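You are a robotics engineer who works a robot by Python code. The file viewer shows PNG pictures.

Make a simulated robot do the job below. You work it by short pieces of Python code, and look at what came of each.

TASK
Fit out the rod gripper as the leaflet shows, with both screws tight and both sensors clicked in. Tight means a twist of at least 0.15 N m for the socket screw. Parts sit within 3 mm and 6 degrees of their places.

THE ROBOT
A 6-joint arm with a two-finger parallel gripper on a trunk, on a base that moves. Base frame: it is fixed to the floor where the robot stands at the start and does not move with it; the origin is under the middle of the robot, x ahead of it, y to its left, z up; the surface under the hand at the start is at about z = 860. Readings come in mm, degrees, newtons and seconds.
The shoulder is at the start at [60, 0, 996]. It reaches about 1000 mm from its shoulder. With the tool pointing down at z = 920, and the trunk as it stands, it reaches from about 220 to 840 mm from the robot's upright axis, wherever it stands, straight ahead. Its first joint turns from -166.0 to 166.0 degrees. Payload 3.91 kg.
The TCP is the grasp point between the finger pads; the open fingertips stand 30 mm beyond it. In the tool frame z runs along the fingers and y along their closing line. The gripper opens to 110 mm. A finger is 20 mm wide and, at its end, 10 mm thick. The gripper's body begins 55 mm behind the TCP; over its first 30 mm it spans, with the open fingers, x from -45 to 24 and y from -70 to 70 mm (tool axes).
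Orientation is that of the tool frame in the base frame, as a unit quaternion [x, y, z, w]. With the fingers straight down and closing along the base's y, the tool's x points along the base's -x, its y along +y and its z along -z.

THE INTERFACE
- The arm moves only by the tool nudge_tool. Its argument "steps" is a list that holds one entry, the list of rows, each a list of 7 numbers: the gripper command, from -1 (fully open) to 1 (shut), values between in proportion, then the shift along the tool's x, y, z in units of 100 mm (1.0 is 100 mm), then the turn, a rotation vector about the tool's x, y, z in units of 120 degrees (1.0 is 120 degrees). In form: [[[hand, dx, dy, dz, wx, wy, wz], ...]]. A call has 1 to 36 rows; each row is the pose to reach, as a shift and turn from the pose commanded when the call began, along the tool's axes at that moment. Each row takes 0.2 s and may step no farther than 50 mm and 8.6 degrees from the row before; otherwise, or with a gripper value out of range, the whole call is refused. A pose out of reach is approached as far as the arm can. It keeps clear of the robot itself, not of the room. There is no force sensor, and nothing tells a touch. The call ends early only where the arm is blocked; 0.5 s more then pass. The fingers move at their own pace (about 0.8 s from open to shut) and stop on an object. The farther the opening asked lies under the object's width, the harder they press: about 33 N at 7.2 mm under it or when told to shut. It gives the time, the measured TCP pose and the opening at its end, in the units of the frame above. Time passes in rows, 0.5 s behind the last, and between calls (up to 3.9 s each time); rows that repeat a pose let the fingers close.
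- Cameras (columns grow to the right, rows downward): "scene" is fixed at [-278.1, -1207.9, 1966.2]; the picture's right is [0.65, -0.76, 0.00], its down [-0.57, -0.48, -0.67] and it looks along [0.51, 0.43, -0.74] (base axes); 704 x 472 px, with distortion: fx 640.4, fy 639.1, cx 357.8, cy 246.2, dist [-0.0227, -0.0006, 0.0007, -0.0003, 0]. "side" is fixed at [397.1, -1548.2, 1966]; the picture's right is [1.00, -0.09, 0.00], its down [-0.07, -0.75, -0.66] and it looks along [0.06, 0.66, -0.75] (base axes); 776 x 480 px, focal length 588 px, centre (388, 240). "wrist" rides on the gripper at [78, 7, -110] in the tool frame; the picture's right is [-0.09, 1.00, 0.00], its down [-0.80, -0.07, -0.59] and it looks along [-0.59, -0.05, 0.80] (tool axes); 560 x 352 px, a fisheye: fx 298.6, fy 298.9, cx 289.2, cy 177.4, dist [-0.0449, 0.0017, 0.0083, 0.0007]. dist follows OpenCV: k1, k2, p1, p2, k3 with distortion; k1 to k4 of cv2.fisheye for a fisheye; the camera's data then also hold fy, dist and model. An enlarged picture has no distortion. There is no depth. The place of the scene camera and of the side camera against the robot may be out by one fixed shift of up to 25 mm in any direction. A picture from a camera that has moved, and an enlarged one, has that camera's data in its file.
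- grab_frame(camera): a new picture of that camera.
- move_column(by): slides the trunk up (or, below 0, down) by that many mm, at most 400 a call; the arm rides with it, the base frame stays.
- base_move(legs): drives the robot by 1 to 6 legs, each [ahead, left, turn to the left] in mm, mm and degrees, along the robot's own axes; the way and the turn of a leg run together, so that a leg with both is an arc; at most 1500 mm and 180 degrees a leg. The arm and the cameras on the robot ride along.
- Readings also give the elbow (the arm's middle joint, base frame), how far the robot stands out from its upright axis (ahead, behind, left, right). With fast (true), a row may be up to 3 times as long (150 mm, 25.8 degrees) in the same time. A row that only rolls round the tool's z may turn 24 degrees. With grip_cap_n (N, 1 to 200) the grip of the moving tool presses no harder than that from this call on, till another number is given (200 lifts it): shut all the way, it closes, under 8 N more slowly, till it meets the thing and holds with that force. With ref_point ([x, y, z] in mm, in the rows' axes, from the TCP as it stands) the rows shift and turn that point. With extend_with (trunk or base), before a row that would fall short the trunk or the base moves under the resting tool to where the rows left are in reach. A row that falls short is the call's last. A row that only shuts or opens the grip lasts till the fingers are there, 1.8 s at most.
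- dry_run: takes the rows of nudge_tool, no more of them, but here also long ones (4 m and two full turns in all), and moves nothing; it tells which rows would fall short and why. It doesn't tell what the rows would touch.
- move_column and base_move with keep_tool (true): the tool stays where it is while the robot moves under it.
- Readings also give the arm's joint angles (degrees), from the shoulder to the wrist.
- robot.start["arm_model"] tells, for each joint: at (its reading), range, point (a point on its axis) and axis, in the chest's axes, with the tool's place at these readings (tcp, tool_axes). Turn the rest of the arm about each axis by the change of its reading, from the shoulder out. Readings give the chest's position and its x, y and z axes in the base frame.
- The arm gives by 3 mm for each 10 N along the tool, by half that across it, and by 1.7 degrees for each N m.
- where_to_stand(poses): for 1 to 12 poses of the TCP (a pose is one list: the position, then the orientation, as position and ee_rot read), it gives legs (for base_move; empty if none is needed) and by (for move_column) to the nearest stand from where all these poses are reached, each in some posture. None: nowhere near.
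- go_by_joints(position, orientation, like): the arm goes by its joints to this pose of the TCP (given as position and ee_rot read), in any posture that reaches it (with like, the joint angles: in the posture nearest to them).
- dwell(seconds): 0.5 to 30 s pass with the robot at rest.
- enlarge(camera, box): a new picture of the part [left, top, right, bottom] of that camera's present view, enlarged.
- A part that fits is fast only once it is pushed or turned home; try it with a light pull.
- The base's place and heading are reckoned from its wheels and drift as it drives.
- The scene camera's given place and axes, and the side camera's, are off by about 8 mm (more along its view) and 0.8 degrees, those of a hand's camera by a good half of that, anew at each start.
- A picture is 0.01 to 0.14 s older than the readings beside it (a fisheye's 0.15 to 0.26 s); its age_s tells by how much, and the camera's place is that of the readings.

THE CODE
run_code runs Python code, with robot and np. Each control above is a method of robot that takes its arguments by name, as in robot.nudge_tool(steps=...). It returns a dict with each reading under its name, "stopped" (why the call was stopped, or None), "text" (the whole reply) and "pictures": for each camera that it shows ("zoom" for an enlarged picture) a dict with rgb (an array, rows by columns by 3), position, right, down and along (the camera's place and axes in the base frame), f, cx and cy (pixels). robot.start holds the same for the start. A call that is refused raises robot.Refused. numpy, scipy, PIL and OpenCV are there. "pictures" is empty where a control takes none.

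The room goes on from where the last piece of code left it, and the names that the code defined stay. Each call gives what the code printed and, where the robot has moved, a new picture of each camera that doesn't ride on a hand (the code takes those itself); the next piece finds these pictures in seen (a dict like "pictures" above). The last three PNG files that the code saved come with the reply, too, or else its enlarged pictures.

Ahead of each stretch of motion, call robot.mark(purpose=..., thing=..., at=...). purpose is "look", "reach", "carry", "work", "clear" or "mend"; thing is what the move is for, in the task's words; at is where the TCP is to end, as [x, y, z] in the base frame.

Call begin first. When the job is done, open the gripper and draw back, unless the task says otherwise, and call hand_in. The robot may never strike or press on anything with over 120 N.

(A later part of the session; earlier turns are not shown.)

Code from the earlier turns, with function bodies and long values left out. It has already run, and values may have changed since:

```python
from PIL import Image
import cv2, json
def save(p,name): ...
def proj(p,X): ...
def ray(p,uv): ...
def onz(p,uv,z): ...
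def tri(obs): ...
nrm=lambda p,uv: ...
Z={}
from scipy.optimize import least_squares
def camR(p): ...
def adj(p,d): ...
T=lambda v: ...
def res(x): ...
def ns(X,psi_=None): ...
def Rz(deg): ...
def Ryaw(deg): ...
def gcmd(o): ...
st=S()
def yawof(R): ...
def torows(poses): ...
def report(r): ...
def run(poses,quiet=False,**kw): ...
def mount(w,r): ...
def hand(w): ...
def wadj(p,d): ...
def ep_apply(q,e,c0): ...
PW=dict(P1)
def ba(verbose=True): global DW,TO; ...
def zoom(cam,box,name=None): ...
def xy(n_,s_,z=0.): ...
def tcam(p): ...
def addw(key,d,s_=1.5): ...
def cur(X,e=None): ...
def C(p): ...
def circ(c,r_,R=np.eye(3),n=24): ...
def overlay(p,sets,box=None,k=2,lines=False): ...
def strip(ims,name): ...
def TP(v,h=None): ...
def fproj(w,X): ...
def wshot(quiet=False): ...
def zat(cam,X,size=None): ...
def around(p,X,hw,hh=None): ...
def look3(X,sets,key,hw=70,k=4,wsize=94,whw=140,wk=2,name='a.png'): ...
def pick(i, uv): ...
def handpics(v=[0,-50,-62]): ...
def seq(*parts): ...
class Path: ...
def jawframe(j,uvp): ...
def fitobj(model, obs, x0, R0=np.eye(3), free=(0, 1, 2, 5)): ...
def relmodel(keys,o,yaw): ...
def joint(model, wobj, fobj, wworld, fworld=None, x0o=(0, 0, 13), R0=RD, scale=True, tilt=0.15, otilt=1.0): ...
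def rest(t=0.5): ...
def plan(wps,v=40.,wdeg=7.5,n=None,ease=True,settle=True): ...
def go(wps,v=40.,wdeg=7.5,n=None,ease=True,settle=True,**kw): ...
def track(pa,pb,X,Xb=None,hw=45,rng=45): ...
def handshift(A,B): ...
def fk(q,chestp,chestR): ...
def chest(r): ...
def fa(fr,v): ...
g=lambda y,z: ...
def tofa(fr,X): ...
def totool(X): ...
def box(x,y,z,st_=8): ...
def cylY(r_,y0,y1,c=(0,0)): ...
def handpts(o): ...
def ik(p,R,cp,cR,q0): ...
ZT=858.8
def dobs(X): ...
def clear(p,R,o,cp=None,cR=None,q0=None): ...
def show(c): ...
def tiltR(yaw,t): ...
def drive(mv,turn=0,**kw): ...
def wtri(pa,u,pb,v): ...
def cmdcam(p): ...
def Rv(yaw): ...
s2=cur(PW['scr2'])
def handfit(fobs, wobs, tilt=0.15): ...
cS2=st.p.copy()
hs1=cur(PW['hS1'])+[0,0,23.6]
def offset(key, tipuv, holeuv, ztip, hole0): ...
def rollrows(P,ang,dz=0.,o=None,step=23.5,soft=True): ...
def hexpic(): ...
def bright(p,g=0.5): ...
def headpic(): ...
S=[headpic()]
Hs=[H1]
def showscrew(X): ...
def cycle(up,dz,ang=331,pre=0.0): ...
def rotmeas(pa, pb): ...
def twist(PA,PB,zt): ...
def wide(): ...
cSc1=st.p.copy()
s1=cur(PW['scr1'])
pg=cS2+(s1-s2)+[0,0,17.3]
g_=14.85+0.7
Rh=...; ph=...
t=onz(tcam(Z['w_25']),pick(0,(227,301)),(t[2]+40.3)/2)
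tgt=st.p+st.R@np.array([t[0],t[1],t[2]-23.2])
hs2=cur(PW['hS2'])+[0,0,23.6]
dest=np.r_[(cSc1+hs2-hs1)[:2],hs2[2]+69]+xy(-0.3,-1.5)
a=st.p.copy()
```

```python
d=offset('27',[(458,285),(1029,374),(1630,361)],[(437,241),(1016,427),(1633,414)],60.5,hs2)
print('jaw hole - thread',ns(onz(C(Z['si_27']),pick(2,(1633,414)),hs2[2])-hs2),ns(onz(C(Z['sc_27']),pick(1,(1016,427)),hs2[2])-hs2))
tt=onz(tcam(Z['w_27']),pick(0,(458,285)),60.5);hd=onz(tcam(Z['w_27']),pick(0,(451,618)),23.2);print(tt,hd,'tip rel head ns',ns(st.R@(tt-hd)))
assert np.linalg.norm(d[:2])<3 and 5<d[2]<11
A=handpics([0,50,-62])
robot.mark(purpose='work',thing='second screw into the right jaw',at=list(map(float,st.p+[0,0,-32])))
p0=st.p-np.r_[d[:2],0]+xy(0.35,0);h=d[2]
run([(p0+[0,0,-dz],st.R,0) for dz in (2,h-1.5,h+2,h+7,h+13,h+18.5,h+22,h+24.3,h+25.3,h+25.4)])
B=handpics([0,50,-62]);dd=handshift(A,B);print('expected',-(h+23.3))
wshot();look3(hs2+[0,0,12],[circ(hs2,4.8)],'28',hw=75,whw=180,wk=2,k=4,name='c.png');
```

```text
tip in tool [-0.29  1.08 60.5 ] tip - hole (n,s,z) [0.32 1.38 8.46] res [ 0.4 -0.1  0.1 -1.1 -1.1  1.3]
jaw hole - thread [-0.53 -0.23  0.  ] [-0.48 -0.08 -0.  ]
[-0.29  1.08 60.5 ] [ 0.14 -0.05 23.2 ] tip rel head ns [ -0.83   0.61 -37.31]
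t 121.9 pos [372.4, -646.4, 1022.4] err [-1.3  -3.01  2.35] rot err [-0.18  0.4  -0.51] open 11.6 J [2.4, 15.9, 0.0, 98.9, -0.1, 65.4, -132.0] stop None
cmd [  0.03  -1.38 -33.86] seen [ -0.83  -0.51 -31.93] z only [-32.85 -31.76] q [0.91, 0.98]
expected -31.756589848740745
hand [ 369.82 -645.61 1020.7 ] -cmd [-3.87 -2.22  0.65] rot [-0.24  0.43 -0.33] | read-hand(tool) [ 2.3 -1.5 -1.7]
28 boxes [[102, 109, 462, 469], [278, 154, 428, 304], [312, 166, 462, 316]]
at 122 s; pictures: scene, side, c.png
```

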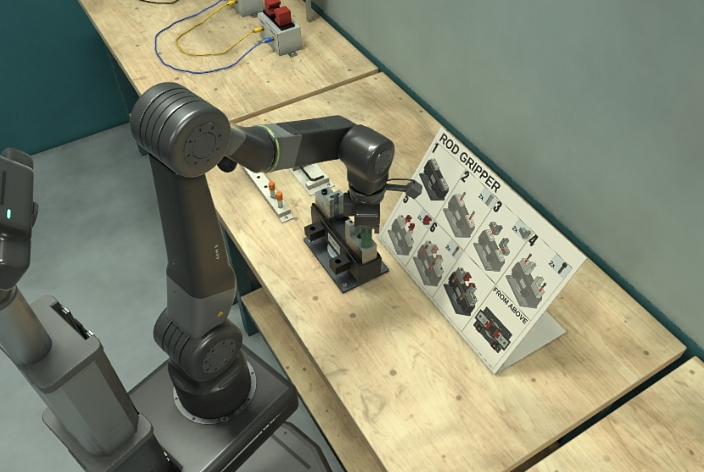

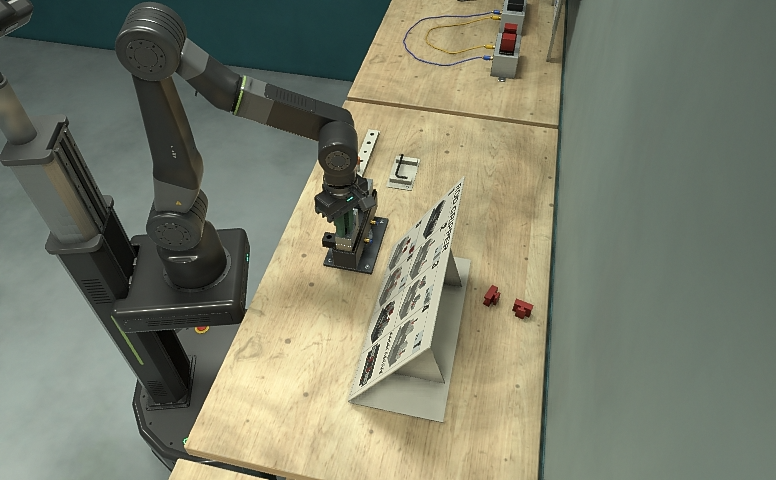

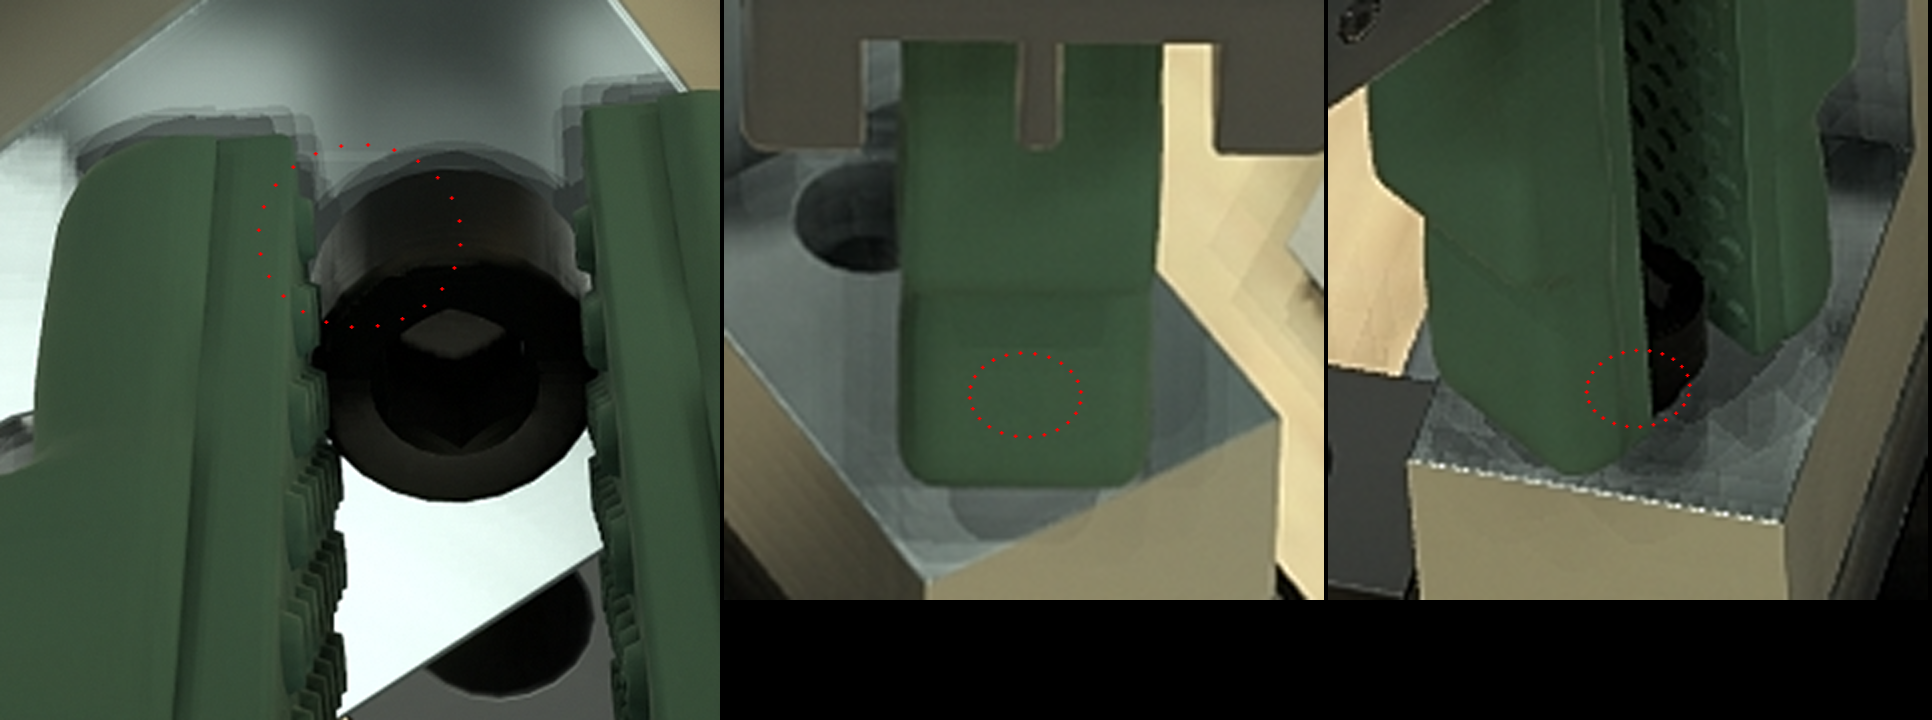

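```python
def turn(P,ang,dz,tail=(7,1.5,0.6)):
    rest_=ang-sum(tail);n=int(np.ceil((rest_-11)/23.6));steps=[11]+[(rest_-11)/n]*n+list(tail)
    p0=st.p.copy();R0_=st.R.copy()
    for a_ in np.cumsum(steps):P.row(p0+R0_@[0,0,dz*a_/ang],R0_@Rz(a_))
    return P
def cycle(up,dz,ang=331):
    P=Path()
    if up>1.2:P.row(st.p+[0,0,up]);up=0
    P.row(o=21);rollrows(P,-ang,-up);P.row(o=0);turn(P,ang,dz)
    return P.run()
c=proj(C(Z['sc_all']),hs2+[0,0,12]);sbox=[c[0]-58,c[1]-39,c[0]+59,c[1]+39]
def record():
    Hs.append(hexpic());S.append(headpic());WD.append(wide());RO.append((st.r['joint angles'][-1],round(st.roff[2],2),st.w['age_s']))
S=[];Hs=[];WD=[];RO=[]
robot.mark(purpose='work',thing='second screw',at=list(map(float,st.p+[0,0,-4])))
turn(Path(),298,1.0).run();record()
cycle(2.4,1.3);record()
showscrew(hs2+[0,0,12]);print(RO)
```

```text
t 125.3 pos [372.8, -646.2, 1021.5] err [-0.9  -2.81  2.45] rot err [-0.23  0.24 -0.27] open 11.6 J [2.3, 15.8, 0.0, 99.1, -0.3, 65.1, 165.8] stop None
hand [ 369.77 -646.74 1020.39] -cmd [-3.93 -3.35  1.34] rot [-0.35  0.43  0.05] | read-hand(tool) [ 3.1  0.1 -1.1]
t 133.8 pos [371.9, -647.1, 1020.6] err [-1.81 -3.71  0.45] rot err [-0.25  0.35  0.06] open 12.1 J [2.3, 16.0, 0.0, 99.2, -0.2, 65.0, 165.0] stop None
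t 134.2 pos [371.9, -647.1, 1020.6] err [-1.81 -3.71  0.45] rot err [-0.14  0.48 -0.27] open 12.1 J [2.3, 16.0, 0.0, 99.1, -0.2, 65.1, 165.9] stop None
hand [ 370.56 -647.43 1018.69] -cmd [-3.14 -4.04 -1.46] rot [-0.28  0.37 -0.08] | read-hand(tool) [ 1.4 -0.  -1.9]
sink [1.17]
[(165.8, np.float64(0.05), 0.225), (165.9, np.float64(-0.08), 0.22)]
at 134 s; pictures: scene, side, a.png, b.png
```

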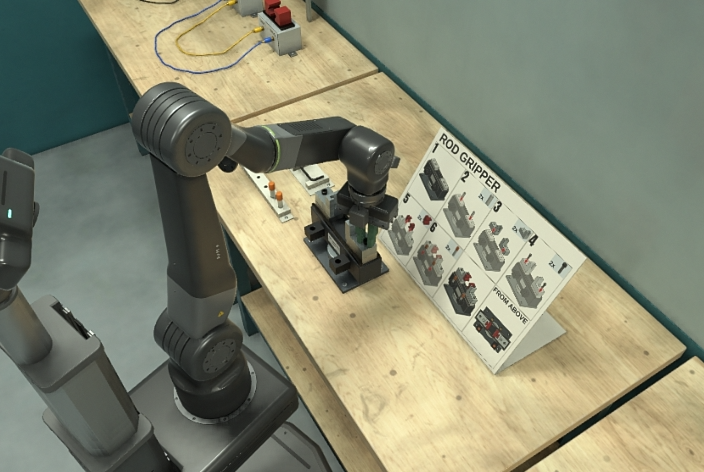

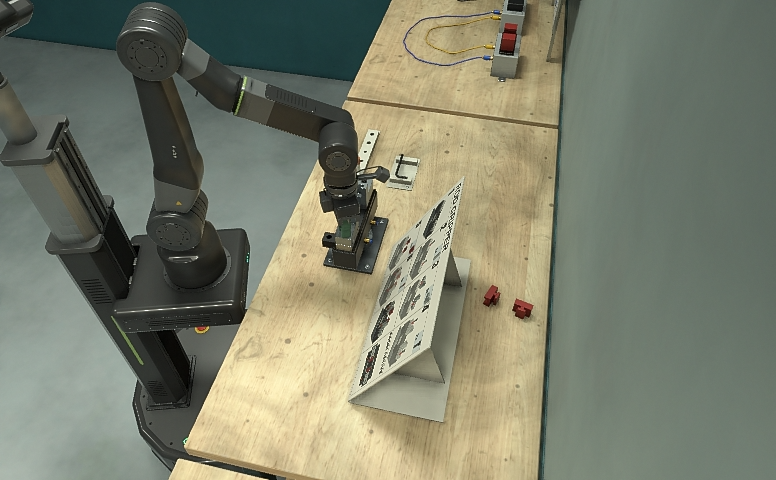

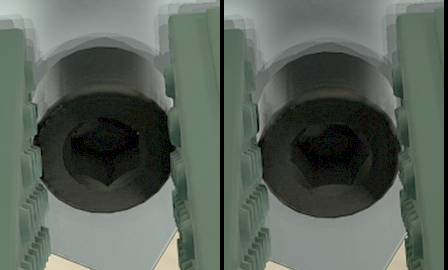

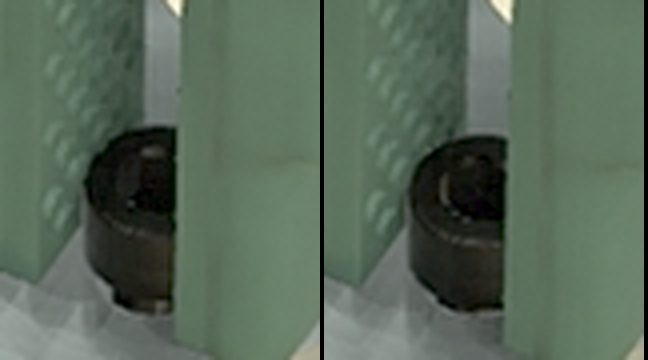

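```python
for i in range(2):
    cycle(0,1.15);record()
showscrew(hs2+[0,0,11]);print(RO)
q=C(S[-1]);bx=around(S[-1],hs2+[0,0,11],40,45);print([((proj(q,hs2+[0,0,z])-bx[:2])*4).round(1) for z in(0,8,9,10)])
```

```text
t 142.7 pos [372.9, -645.8, 1018.2] err [-0.81 -2.42 -0.8 ] rot err [-0.25  0.35 -0.38] open 11.7 J [2.3, 16.0, 0.0, 99.4, -0.2, 64.6, 166.0] stop None
hand [ 369.53 -646.54 1015.61] -cmd [-4.18 -3.15 -3.39] rot [-0.21  0.32 -0.28] | read-hand(tool) [ 3.4 -0.  -2.6]
t 151.4 pos [371.9, -646.6, 1018.8] err [-1.82 -3.22  0.95] rot err [-0.14  0.48 -0.27] open 12.1 J [2.2, 16.1, 0.0, 99.4, -0.3, 64.6, 165.9] stop None
hand [ 370.5  -646.68 1015.85] -cmd [-3.22 -3.3  -2.  ] rot [-0.24  0.35 -0.15] | read-hand(tool) [ 1.4  0.2 -2.9]
sink [1.19, 1.18, 1.08]
[(165.8, np.float64(0.05), 0.225), (165.9, np.float64(-0.08), 0.22), (166.0, np.float64(-0.28), 0.232), (165.9, np.float64(-0.15), 0.21)]
[array([158.2, 267.3]), array([159.8, 205.4]), array([160. , 197.7]), array([160.2, 189.9])]
at 151 s; pictures: scene, side, a.png, b.png
```

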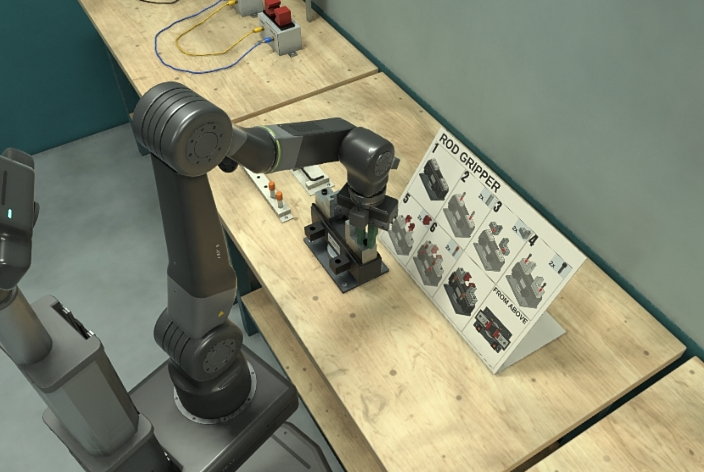

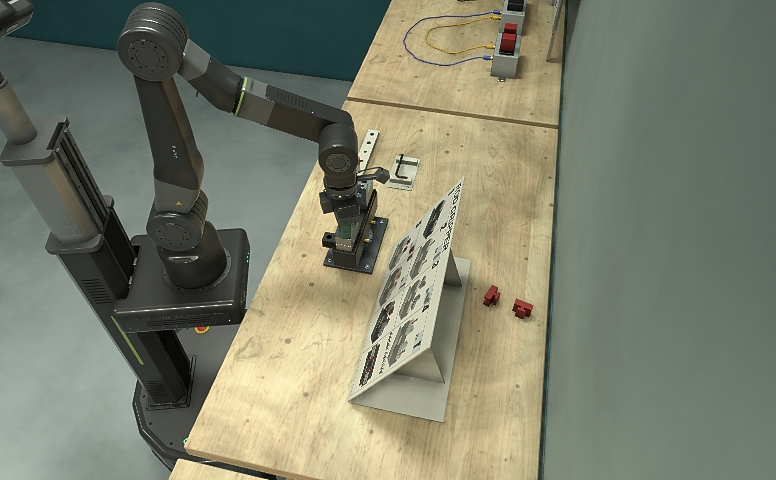

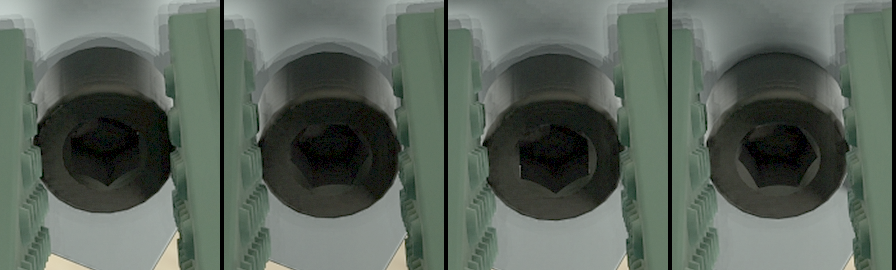

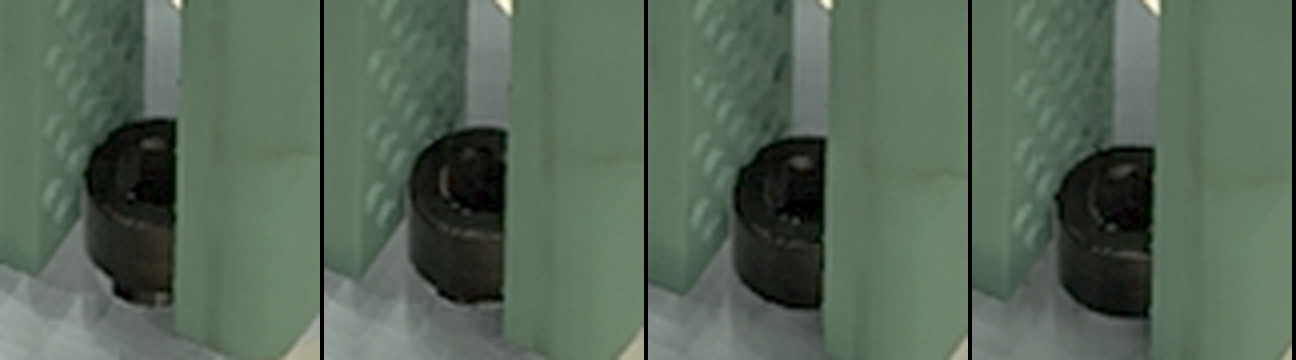

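```python
cycle(0,0.6);record()
showscrew(hs2+[0,0,11]);print(RO)
for i in(1,2,3):
    print(i,'->',i+1,twist(WD[i],WD[i+1],st.p[2]-ZT))
```

```text
t 160.3 pos [373.3, -645.4, 1017.1] err [-0.42 -2.02 -0.15] rot err [-0.45  0.1  -0.49] open 12.1 J [2.1, 16.2, 0.0, 99.4, -0.3, 64.2, 166.2] stop None
hand [ 373.25 -646.89 1015.39] -cmd [-0.47 -3.51 -1.86] rot [-0.3   0.   -0.29] | read-hand(tool) [ 0.4 -1.4 -1.7]
sink [1.19, 1.18, 1.08, 0.41]
[(165.8, np.float64(0.05), 0.225), (165.9, np.float64(-0.08), 0.22), (166.0, np.float64(-0.28), 0.232), (165.9, np.float64(-0.15), 0.21), (166.2, np.float64(-0.29), 0.222)]
1 -> 2 (array([-0.2 , -0.63, -0.3 ,  0.01]), 462, np.float64(0.08106673455455393))
2 -> 3 (array([ 0.02, -0.25,  0.13,  0.  ]), 442, np.float64(0.08490399866724374))
3 -> 4 (array([-0.1, -2.8, -0.2, -0. ]), 446, np.float64(0.16138210914358808))
at 160 s; pictures: scene, side, a.png, b.png
```

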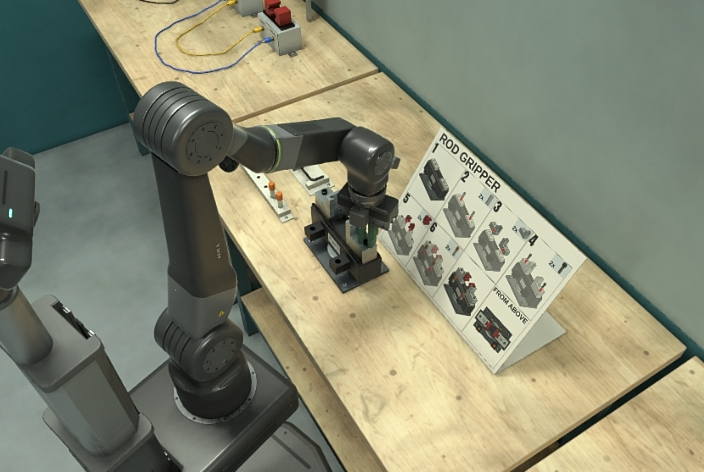

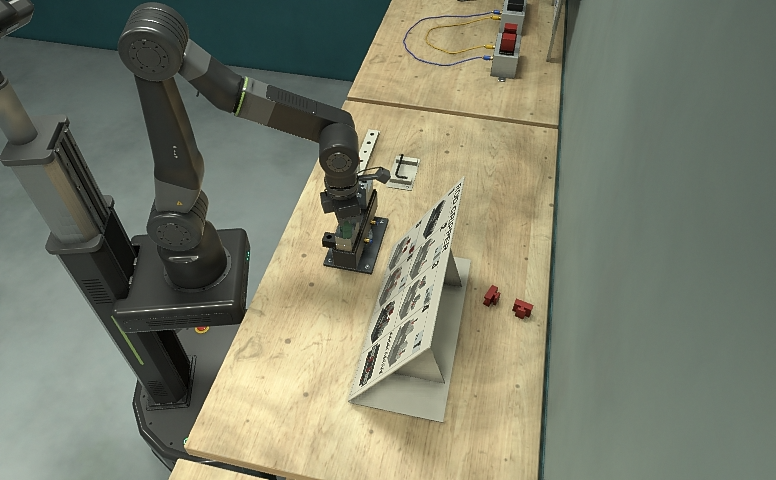

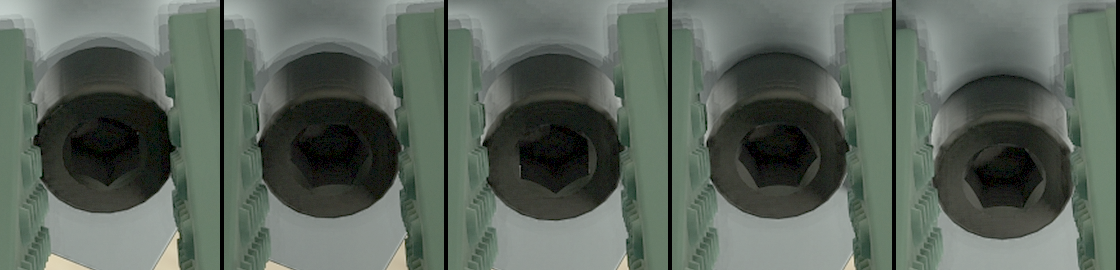

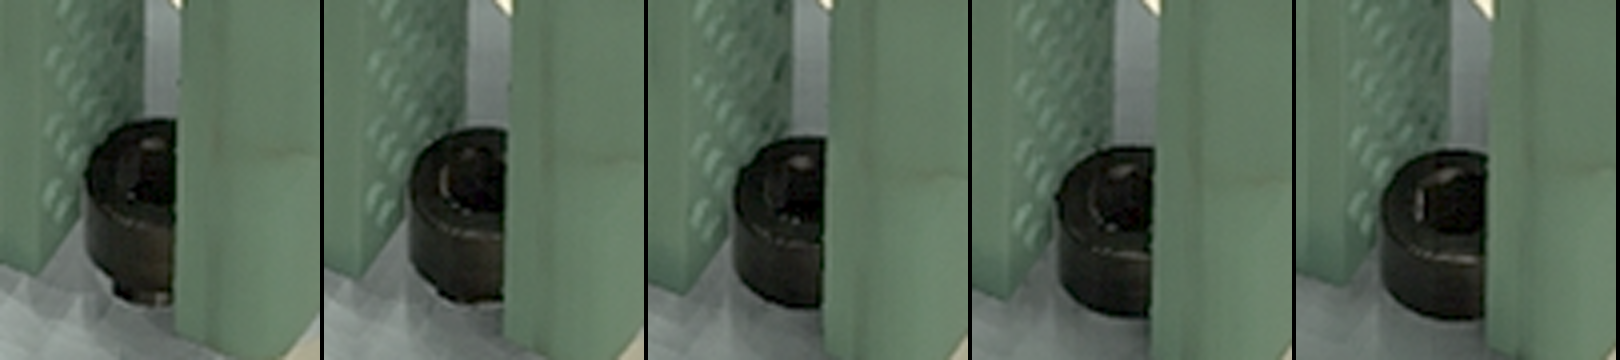

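```python
A=handpics([0,50,-62]);cSc2=st.p.copy();Hs=[Hs[-1]];S=[S[-1]]
robot.mark(purpose='work',thing='second screw, pull test',at=list(map(float,st.p)))
run([(st.p+[0,0,dz],st.R,0) for dz in(3,6,8.5,9.3)])
B=handpics([0,50,-62]);handshift(A,B)
Hs.append(hexpic());S.append(headpic());showscrew(hs2+[0,0,11])
```

```text
t 161.4 pos [374.3, -646.0, 1017.9] err [ 0.58 -2.62 -8.65] rot err [-0.33  0.11 -0.72] open 12.2 J [2.2, 15.8, 0.0, 99.5, -0.3, 64.5, 166.5] stop None
cmd [ 0.  -0.   9.3] seen [-0.74  0.63  1.33] z only [0.3  1.11] q [0.94, 0.92]
hand [ 371.64 -645.33 1016.51] -cmd [ -2.08  -1.95 -10.04] rot [-0.36  0.08 -0.56] | read-hand(tool) [ 2.5  1.2 -1.4]
sink [-0.03]
at 161 s; pictures: scene, side, a.png, b.png
```

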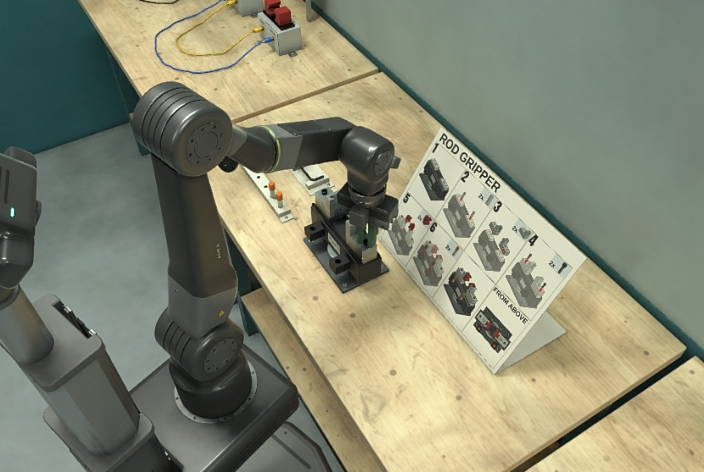

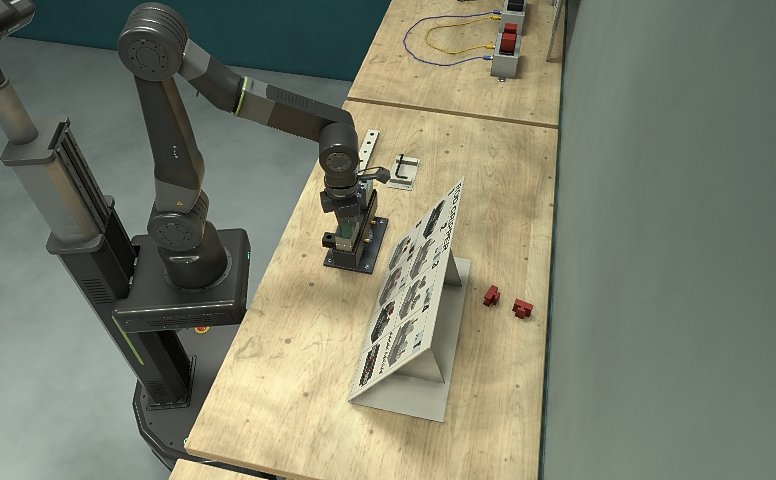

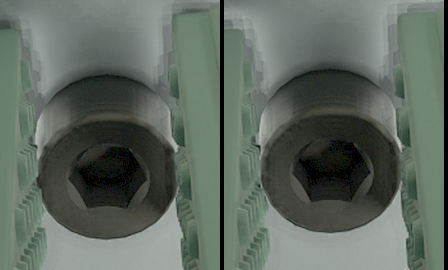

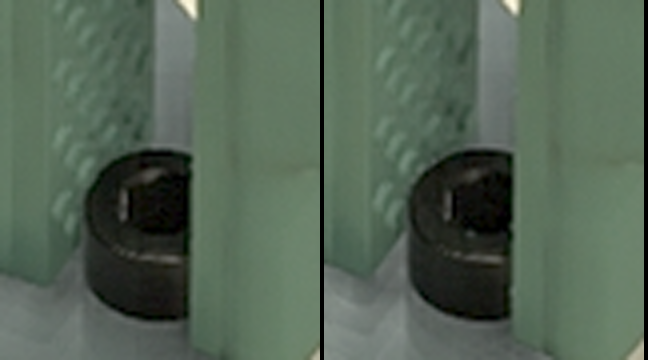

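```python
A=B
run([(st.p+[0,0,dz],st.R,0) for dz in(2.5,4.5,5)])
B=handpics([0,50,-62]);handshift(A,B)
Hs.append(hexpic());S.append(headpic());showscrew(hs2+[0,0,11])
```

```text
t 162.3 pos [373.9, -644.9, 1032.0] err [ 0.18 -1.52  0.45] rot err [-0.36  0.34 -0.49] open 0.0 J [2.0, 15.1, 0.0, 98.1, -0.2, 66.8, 166.4] stop None
cmd [ 0. -0.  5.] seen [-0.96 -1.28 13.41] z only [13.96 15.47] q [0.78, 0.8]
hand [ 371.9  -644.58 1028.93] -cmd [-1.82 -1.2  -2.62] rot [-0.36  0.17 -0.39] | read-hand(tool) [ 1.9  0.7 -3.1]
sink [-0.03, 13.38]
at 162 s; pictures: scene, side, a.png, b.png
```

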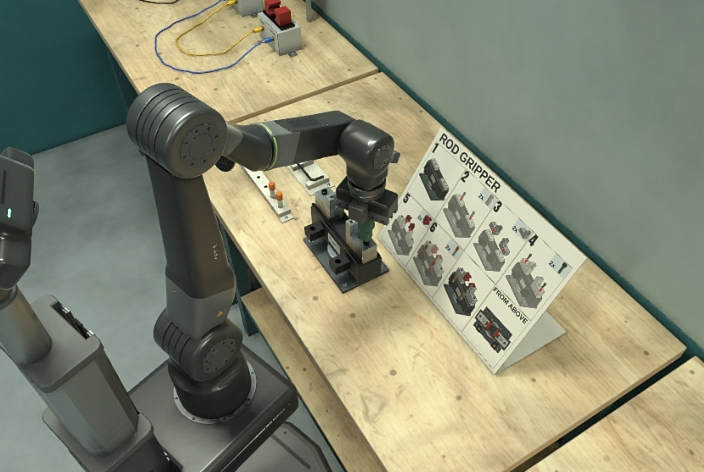

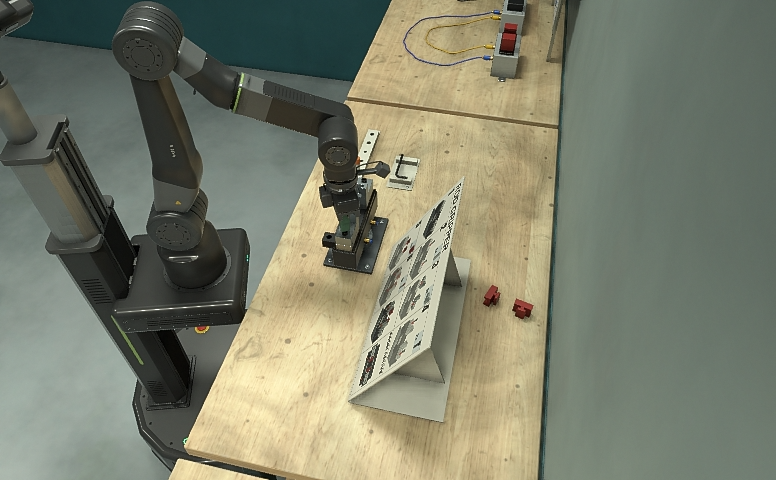

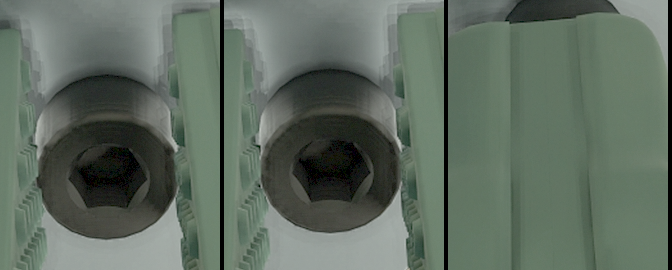

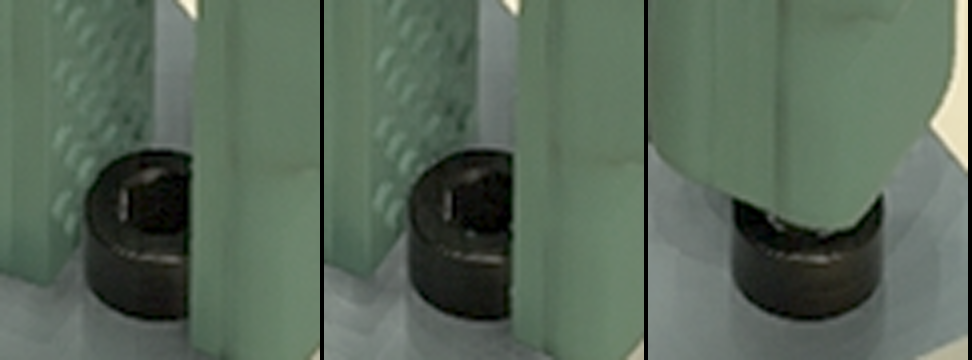

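```python
OFFNS=np.array([0.4,3.5,0])
Z['si_pads2']=zoom('side',[445,262,574,342])
print('pads unchanged',np.abs(Z['si_pads2']['rgb'].astype(float)-Z['si_pads']['rgb']).mean())
im=bright(Z['si_pads2'],0.7)[120:360,210:550];Image.fromarray(cv2.resize(im,None,fx=5,fy=5,interpolation=cv2.INTER_CUBIC)).save('a.png')
im=bright(Z['si_rack'],0.55)[190:380,430:560];im2=bright(Z['sc_rack'],0.55)[70:260,400:620]
strip([cv2.resize(i,None,fx=5,fy=5,interpolation=cv2.INTER_CUBIC) for i in(im,im2)],'b.png')
im=bright(Z['w3_c'],0.55)[320:440,120:340];Image.fromarray(cv2.resize(im,None,fx=6,fy=6,interpolation=cv2.INTER_CUBIC)).save('c.png')
```

```text
pads unchanged 0.8740147121993127
at 162 s; pictures: a.png, b.png, c.png
```

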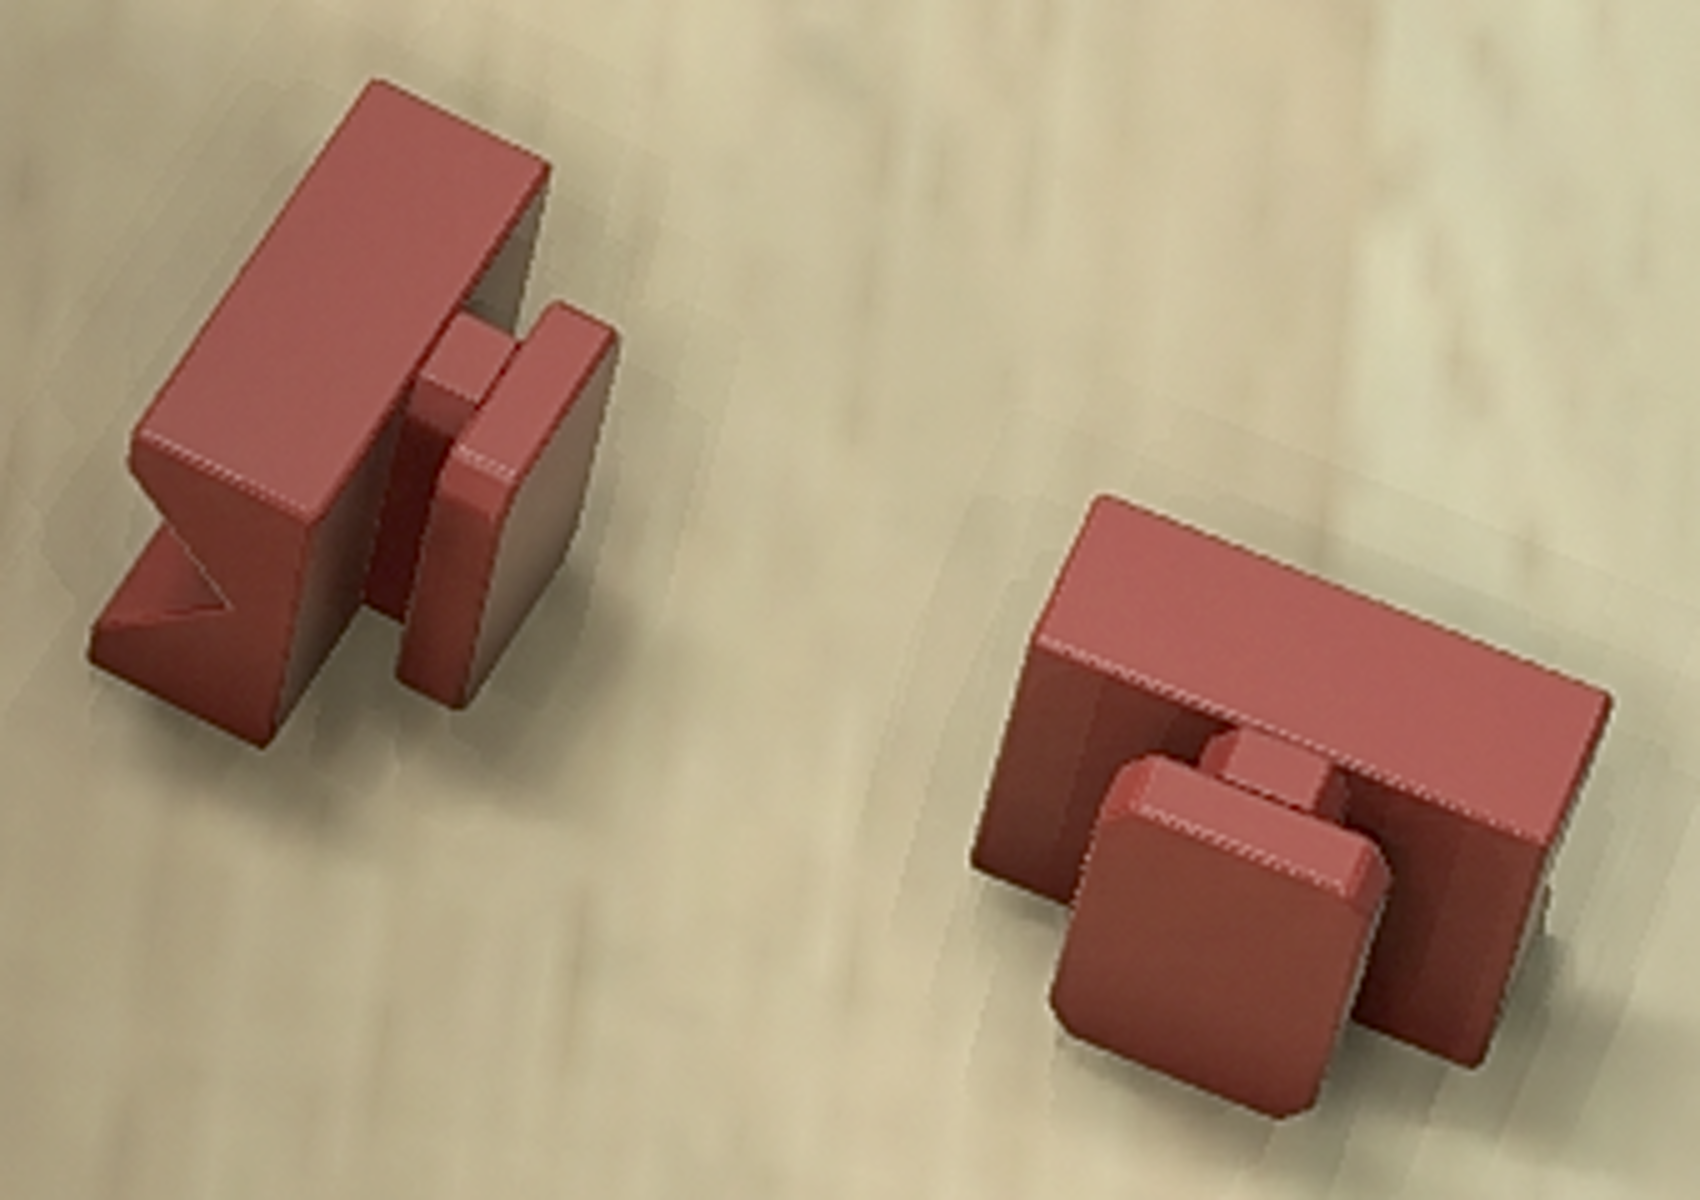

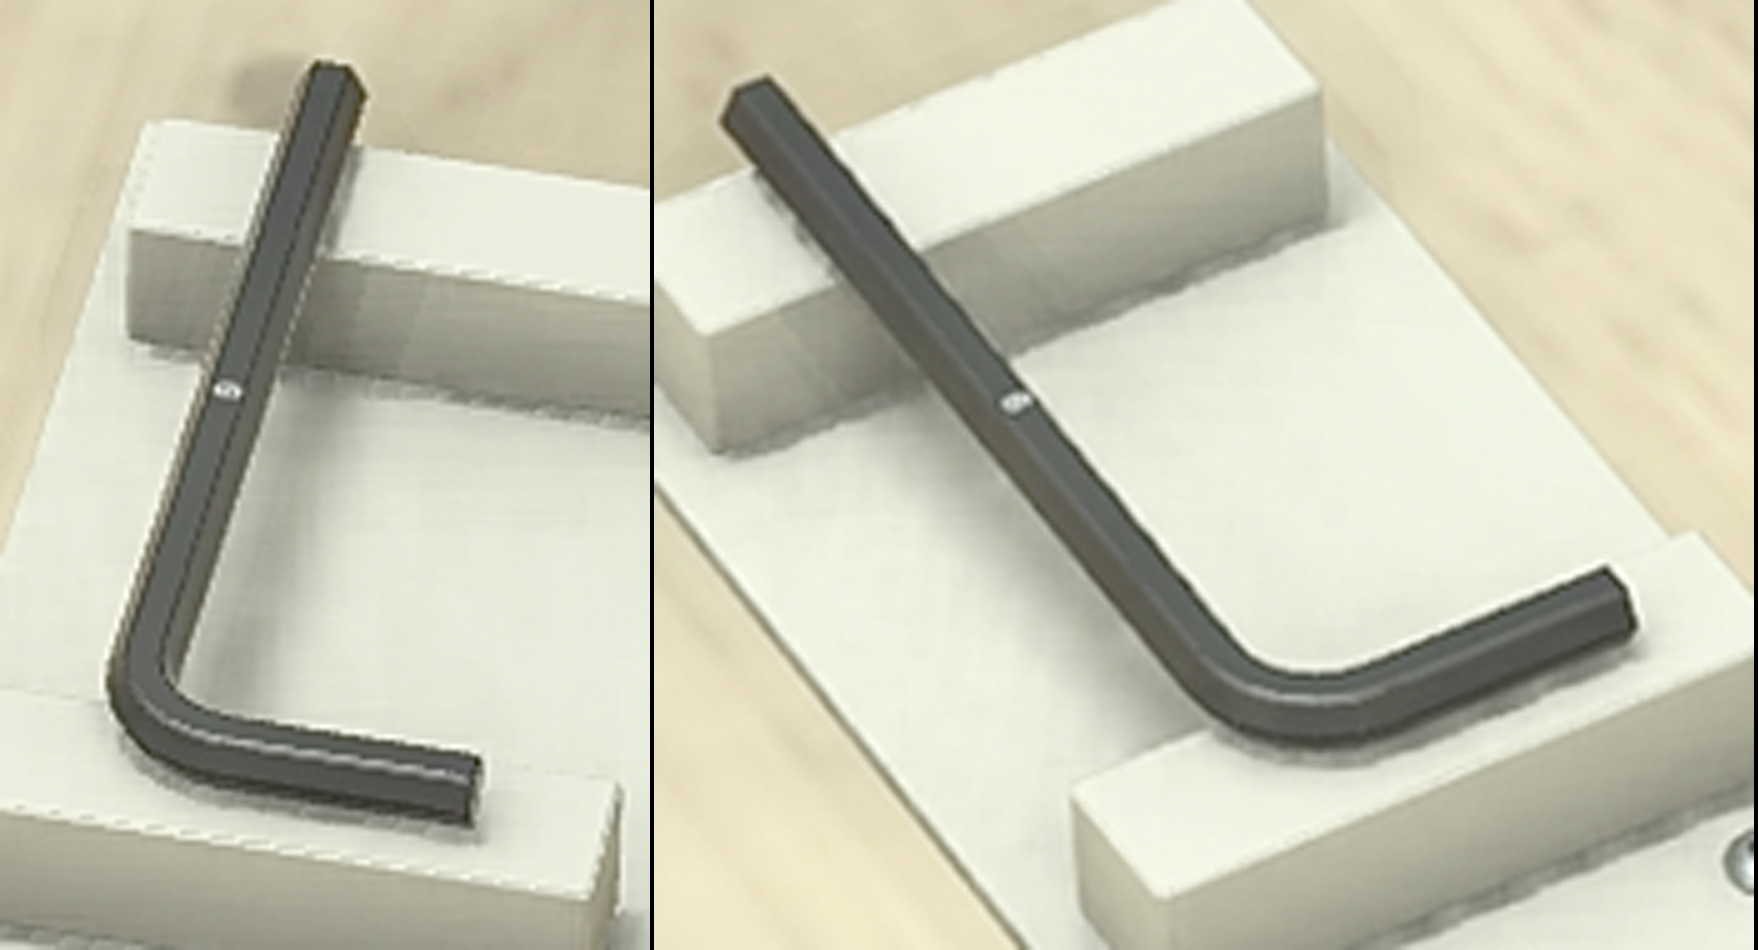

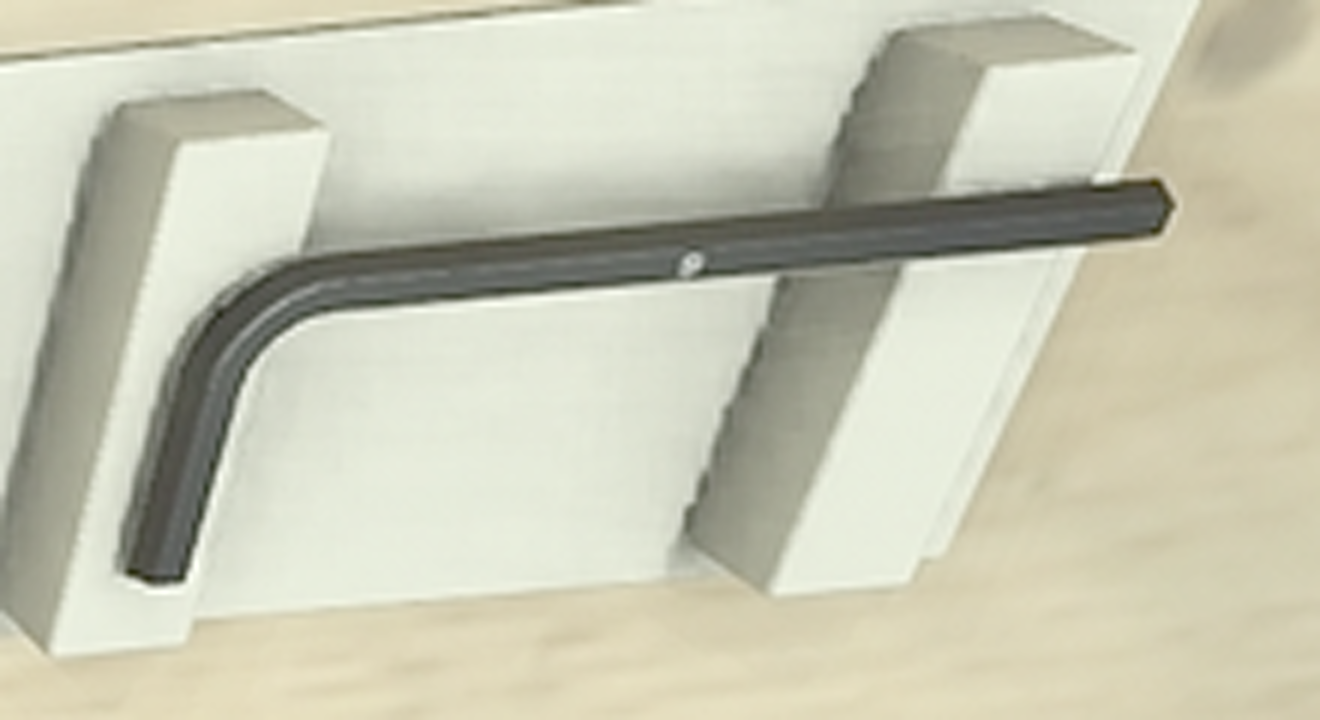

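```python
def padmodel(w_,tb,h_,xn,xh,wt):
    m={}
    for sy,ny in((1,'L'),(-1,'R')):
        for z,nz in((h_,'t'),(0,'0')):
            m['V'+ny+nz]=(tb,sy*w_/2,z);m['B'+ny+nz]=(0,sy*w_/2,z);m['Tf'+ny+nz]=(-xn,sy*wt/2,z);m['Tb'+ny+nz]=(-xh,sy*wt/2,z)
    return m
q=C(Z['si_pads2']);pk=lambda u:np.array(u)/5+[210,120]
# x toward the V; L = +y (left when looking toward the V side)
oA={'VRt':(375,77),'BRt':(552,163),'BLt':(311,522),'VLt':(130,436),'BL0':(264,750),'VL0':(87,660),'TfRt':(556,300),'TbRt':(617,327),'TbLt':(515,480),'TfLt':(455,448)}
oB={'VLt':(1100,492),'VRt':(1615,696),'BRt':(1547,842),'BLt':(1033,637),'BL0':(970,863),'BR0':(1480,1072),'TbLt':(1135,805),'TbRt':(1349,891)}
def f(x):
    m=padmodel(*x[6:]);r_=[]
    for o,(a,b,c) in((oA,x[:3]),(oB,x[3:6])):
        r_.append((proj(q,np.array([a,b,ZT])+np.array([m[k] for k in o])@Rz(c).T)-np.array([pk(u) for u in o.values()])).ravel())
    return np.concatenate(r_)
s=least_squares(f,[700,-775,145,755,-815,58,39,14,28,5,10,15]);print(s.x,np.abs(s.fun).max())
PM=padmodel(*s.x[6:]);PD=s.x[6:];padA=(np.r_[s.x[:2],ZT],s.x[2]);padB=(np.r_[s.x[3:5],ZT],s.x[5]);print(ns(padA[0]),ns(padB[0]))
tB=lambda u,z:(onz(q,pk(u),ZT+z)-padB[0])@Rz(padB[1])
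print('neck',[tB(u,PD[2]).round(1) for u in[(1240,730),(1335,765),(1318,810),(1222,775)]],'head sides',tB((1103,825),PD[2]-2.5),tB((1370,925),PD[2]-2.5))
q2=C(Z['sc_j1']);J1o=jawframe('j1',(333.5,235))
print('slot',[((onz(q2,u,J1o[0][2]+30.4)-J1o[0])@Rz(J1o[1])).round(1) for u in[(378,139),(401,133),(408,146),(417,143),(409,204),(431,197),(424,183),(435,179)]])
a,b=C(Z['sc_rack']),C(Z['si_rack']);ps_=lambda u:np.array(u)/5+[430,190];pc_=lambda u:(np.array(u)-[654,0])/5+[400,70]
KP={}
for nm,u,v in[('six',(1016,402),(228,389)),('Ltop',(752,82),(332,63)),('Stop',(1616,577),(480,766)),('blkA',(711,334),(133,228)),('blkB',(1168,897),None)]:
    if v is None: KP[nm]=onz(a,pc_(u),KP['blkA'][2])
    else: KP[nm],e=tri([(a,pc_(u)),(b,ps_(v))])
    print(nm,ns(KP[nm]))
print(ns(onz(a,pc_((1075,793)),KP['blkA'][2])),ns(cur(PW['kp1'])),ns(cur(PW['sen1'])),ns(chest(st.r)[0]))
```

```text
[ 700.8  -767.34  141.72  756.28 -808.69   57.37   39.92   14.91   29.62    5.93   10.88   16.58] 0.7671527881312841
[904.52 511.64 858.8 ] [970.1  533.72 858.8 ]
neck [array([-0.8,  3.5, 29.6]), array([-0.5, -3.7, 29.6]), array([-4.9, -3.9, 29.6]), array([-5.3,  3.3, 29.6])] head sides [-11.71   9.84  27.12] [-11.06 -10.48  27.12]
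j1 pinhole [ 194.94 -928.81  882.24] yaw -29.876657175483007 {'a': [-38.1, 17.9, -0.0], 'b': [-38.1, -17.8, 0.0], 's': [-24.1, 0.2, 0.0], 'f': [10.3, -17.6, 0.0], 'b0': [-37.6, -17.9, -23.4], 'c0': [28.3, -18.0, -23.5], 'ct': [28.1, -17.4, 30.5], 'dt': [28.3, 18.2, 30.4], 'et': [10.6, 18.3, 30.4], 'ft': [10.8, -17.4, 30.3]}
slot [array([17. , 11.6, 30.4]), array([24.5, 11.1, 30.4]), array([24.7,  6.4, 30.4]), array([27.7,  6.4, 30.4]), array([ 17.2, -11.3,  30.4]), array([ 24.4, -11.4,  30.4]), array([24.3, -6.5, 30.4]), array([28. , -6.4, 30.4])]
six [600.01 127.54 881.  ]
Ltop [599.65  80.59 881.05]
Stop [633.   171.52 880.42]
blkA [584.97 100.19 874.39]
blkB [585.42 180.6  874.39]
[584.72 165.74 874.39] [579.97 198.76 859.5 ] [493.64 168.69 919.28] [119.45 556.32 995.6 ]
at 162 s; pictures: none, as the robot has not moved
```

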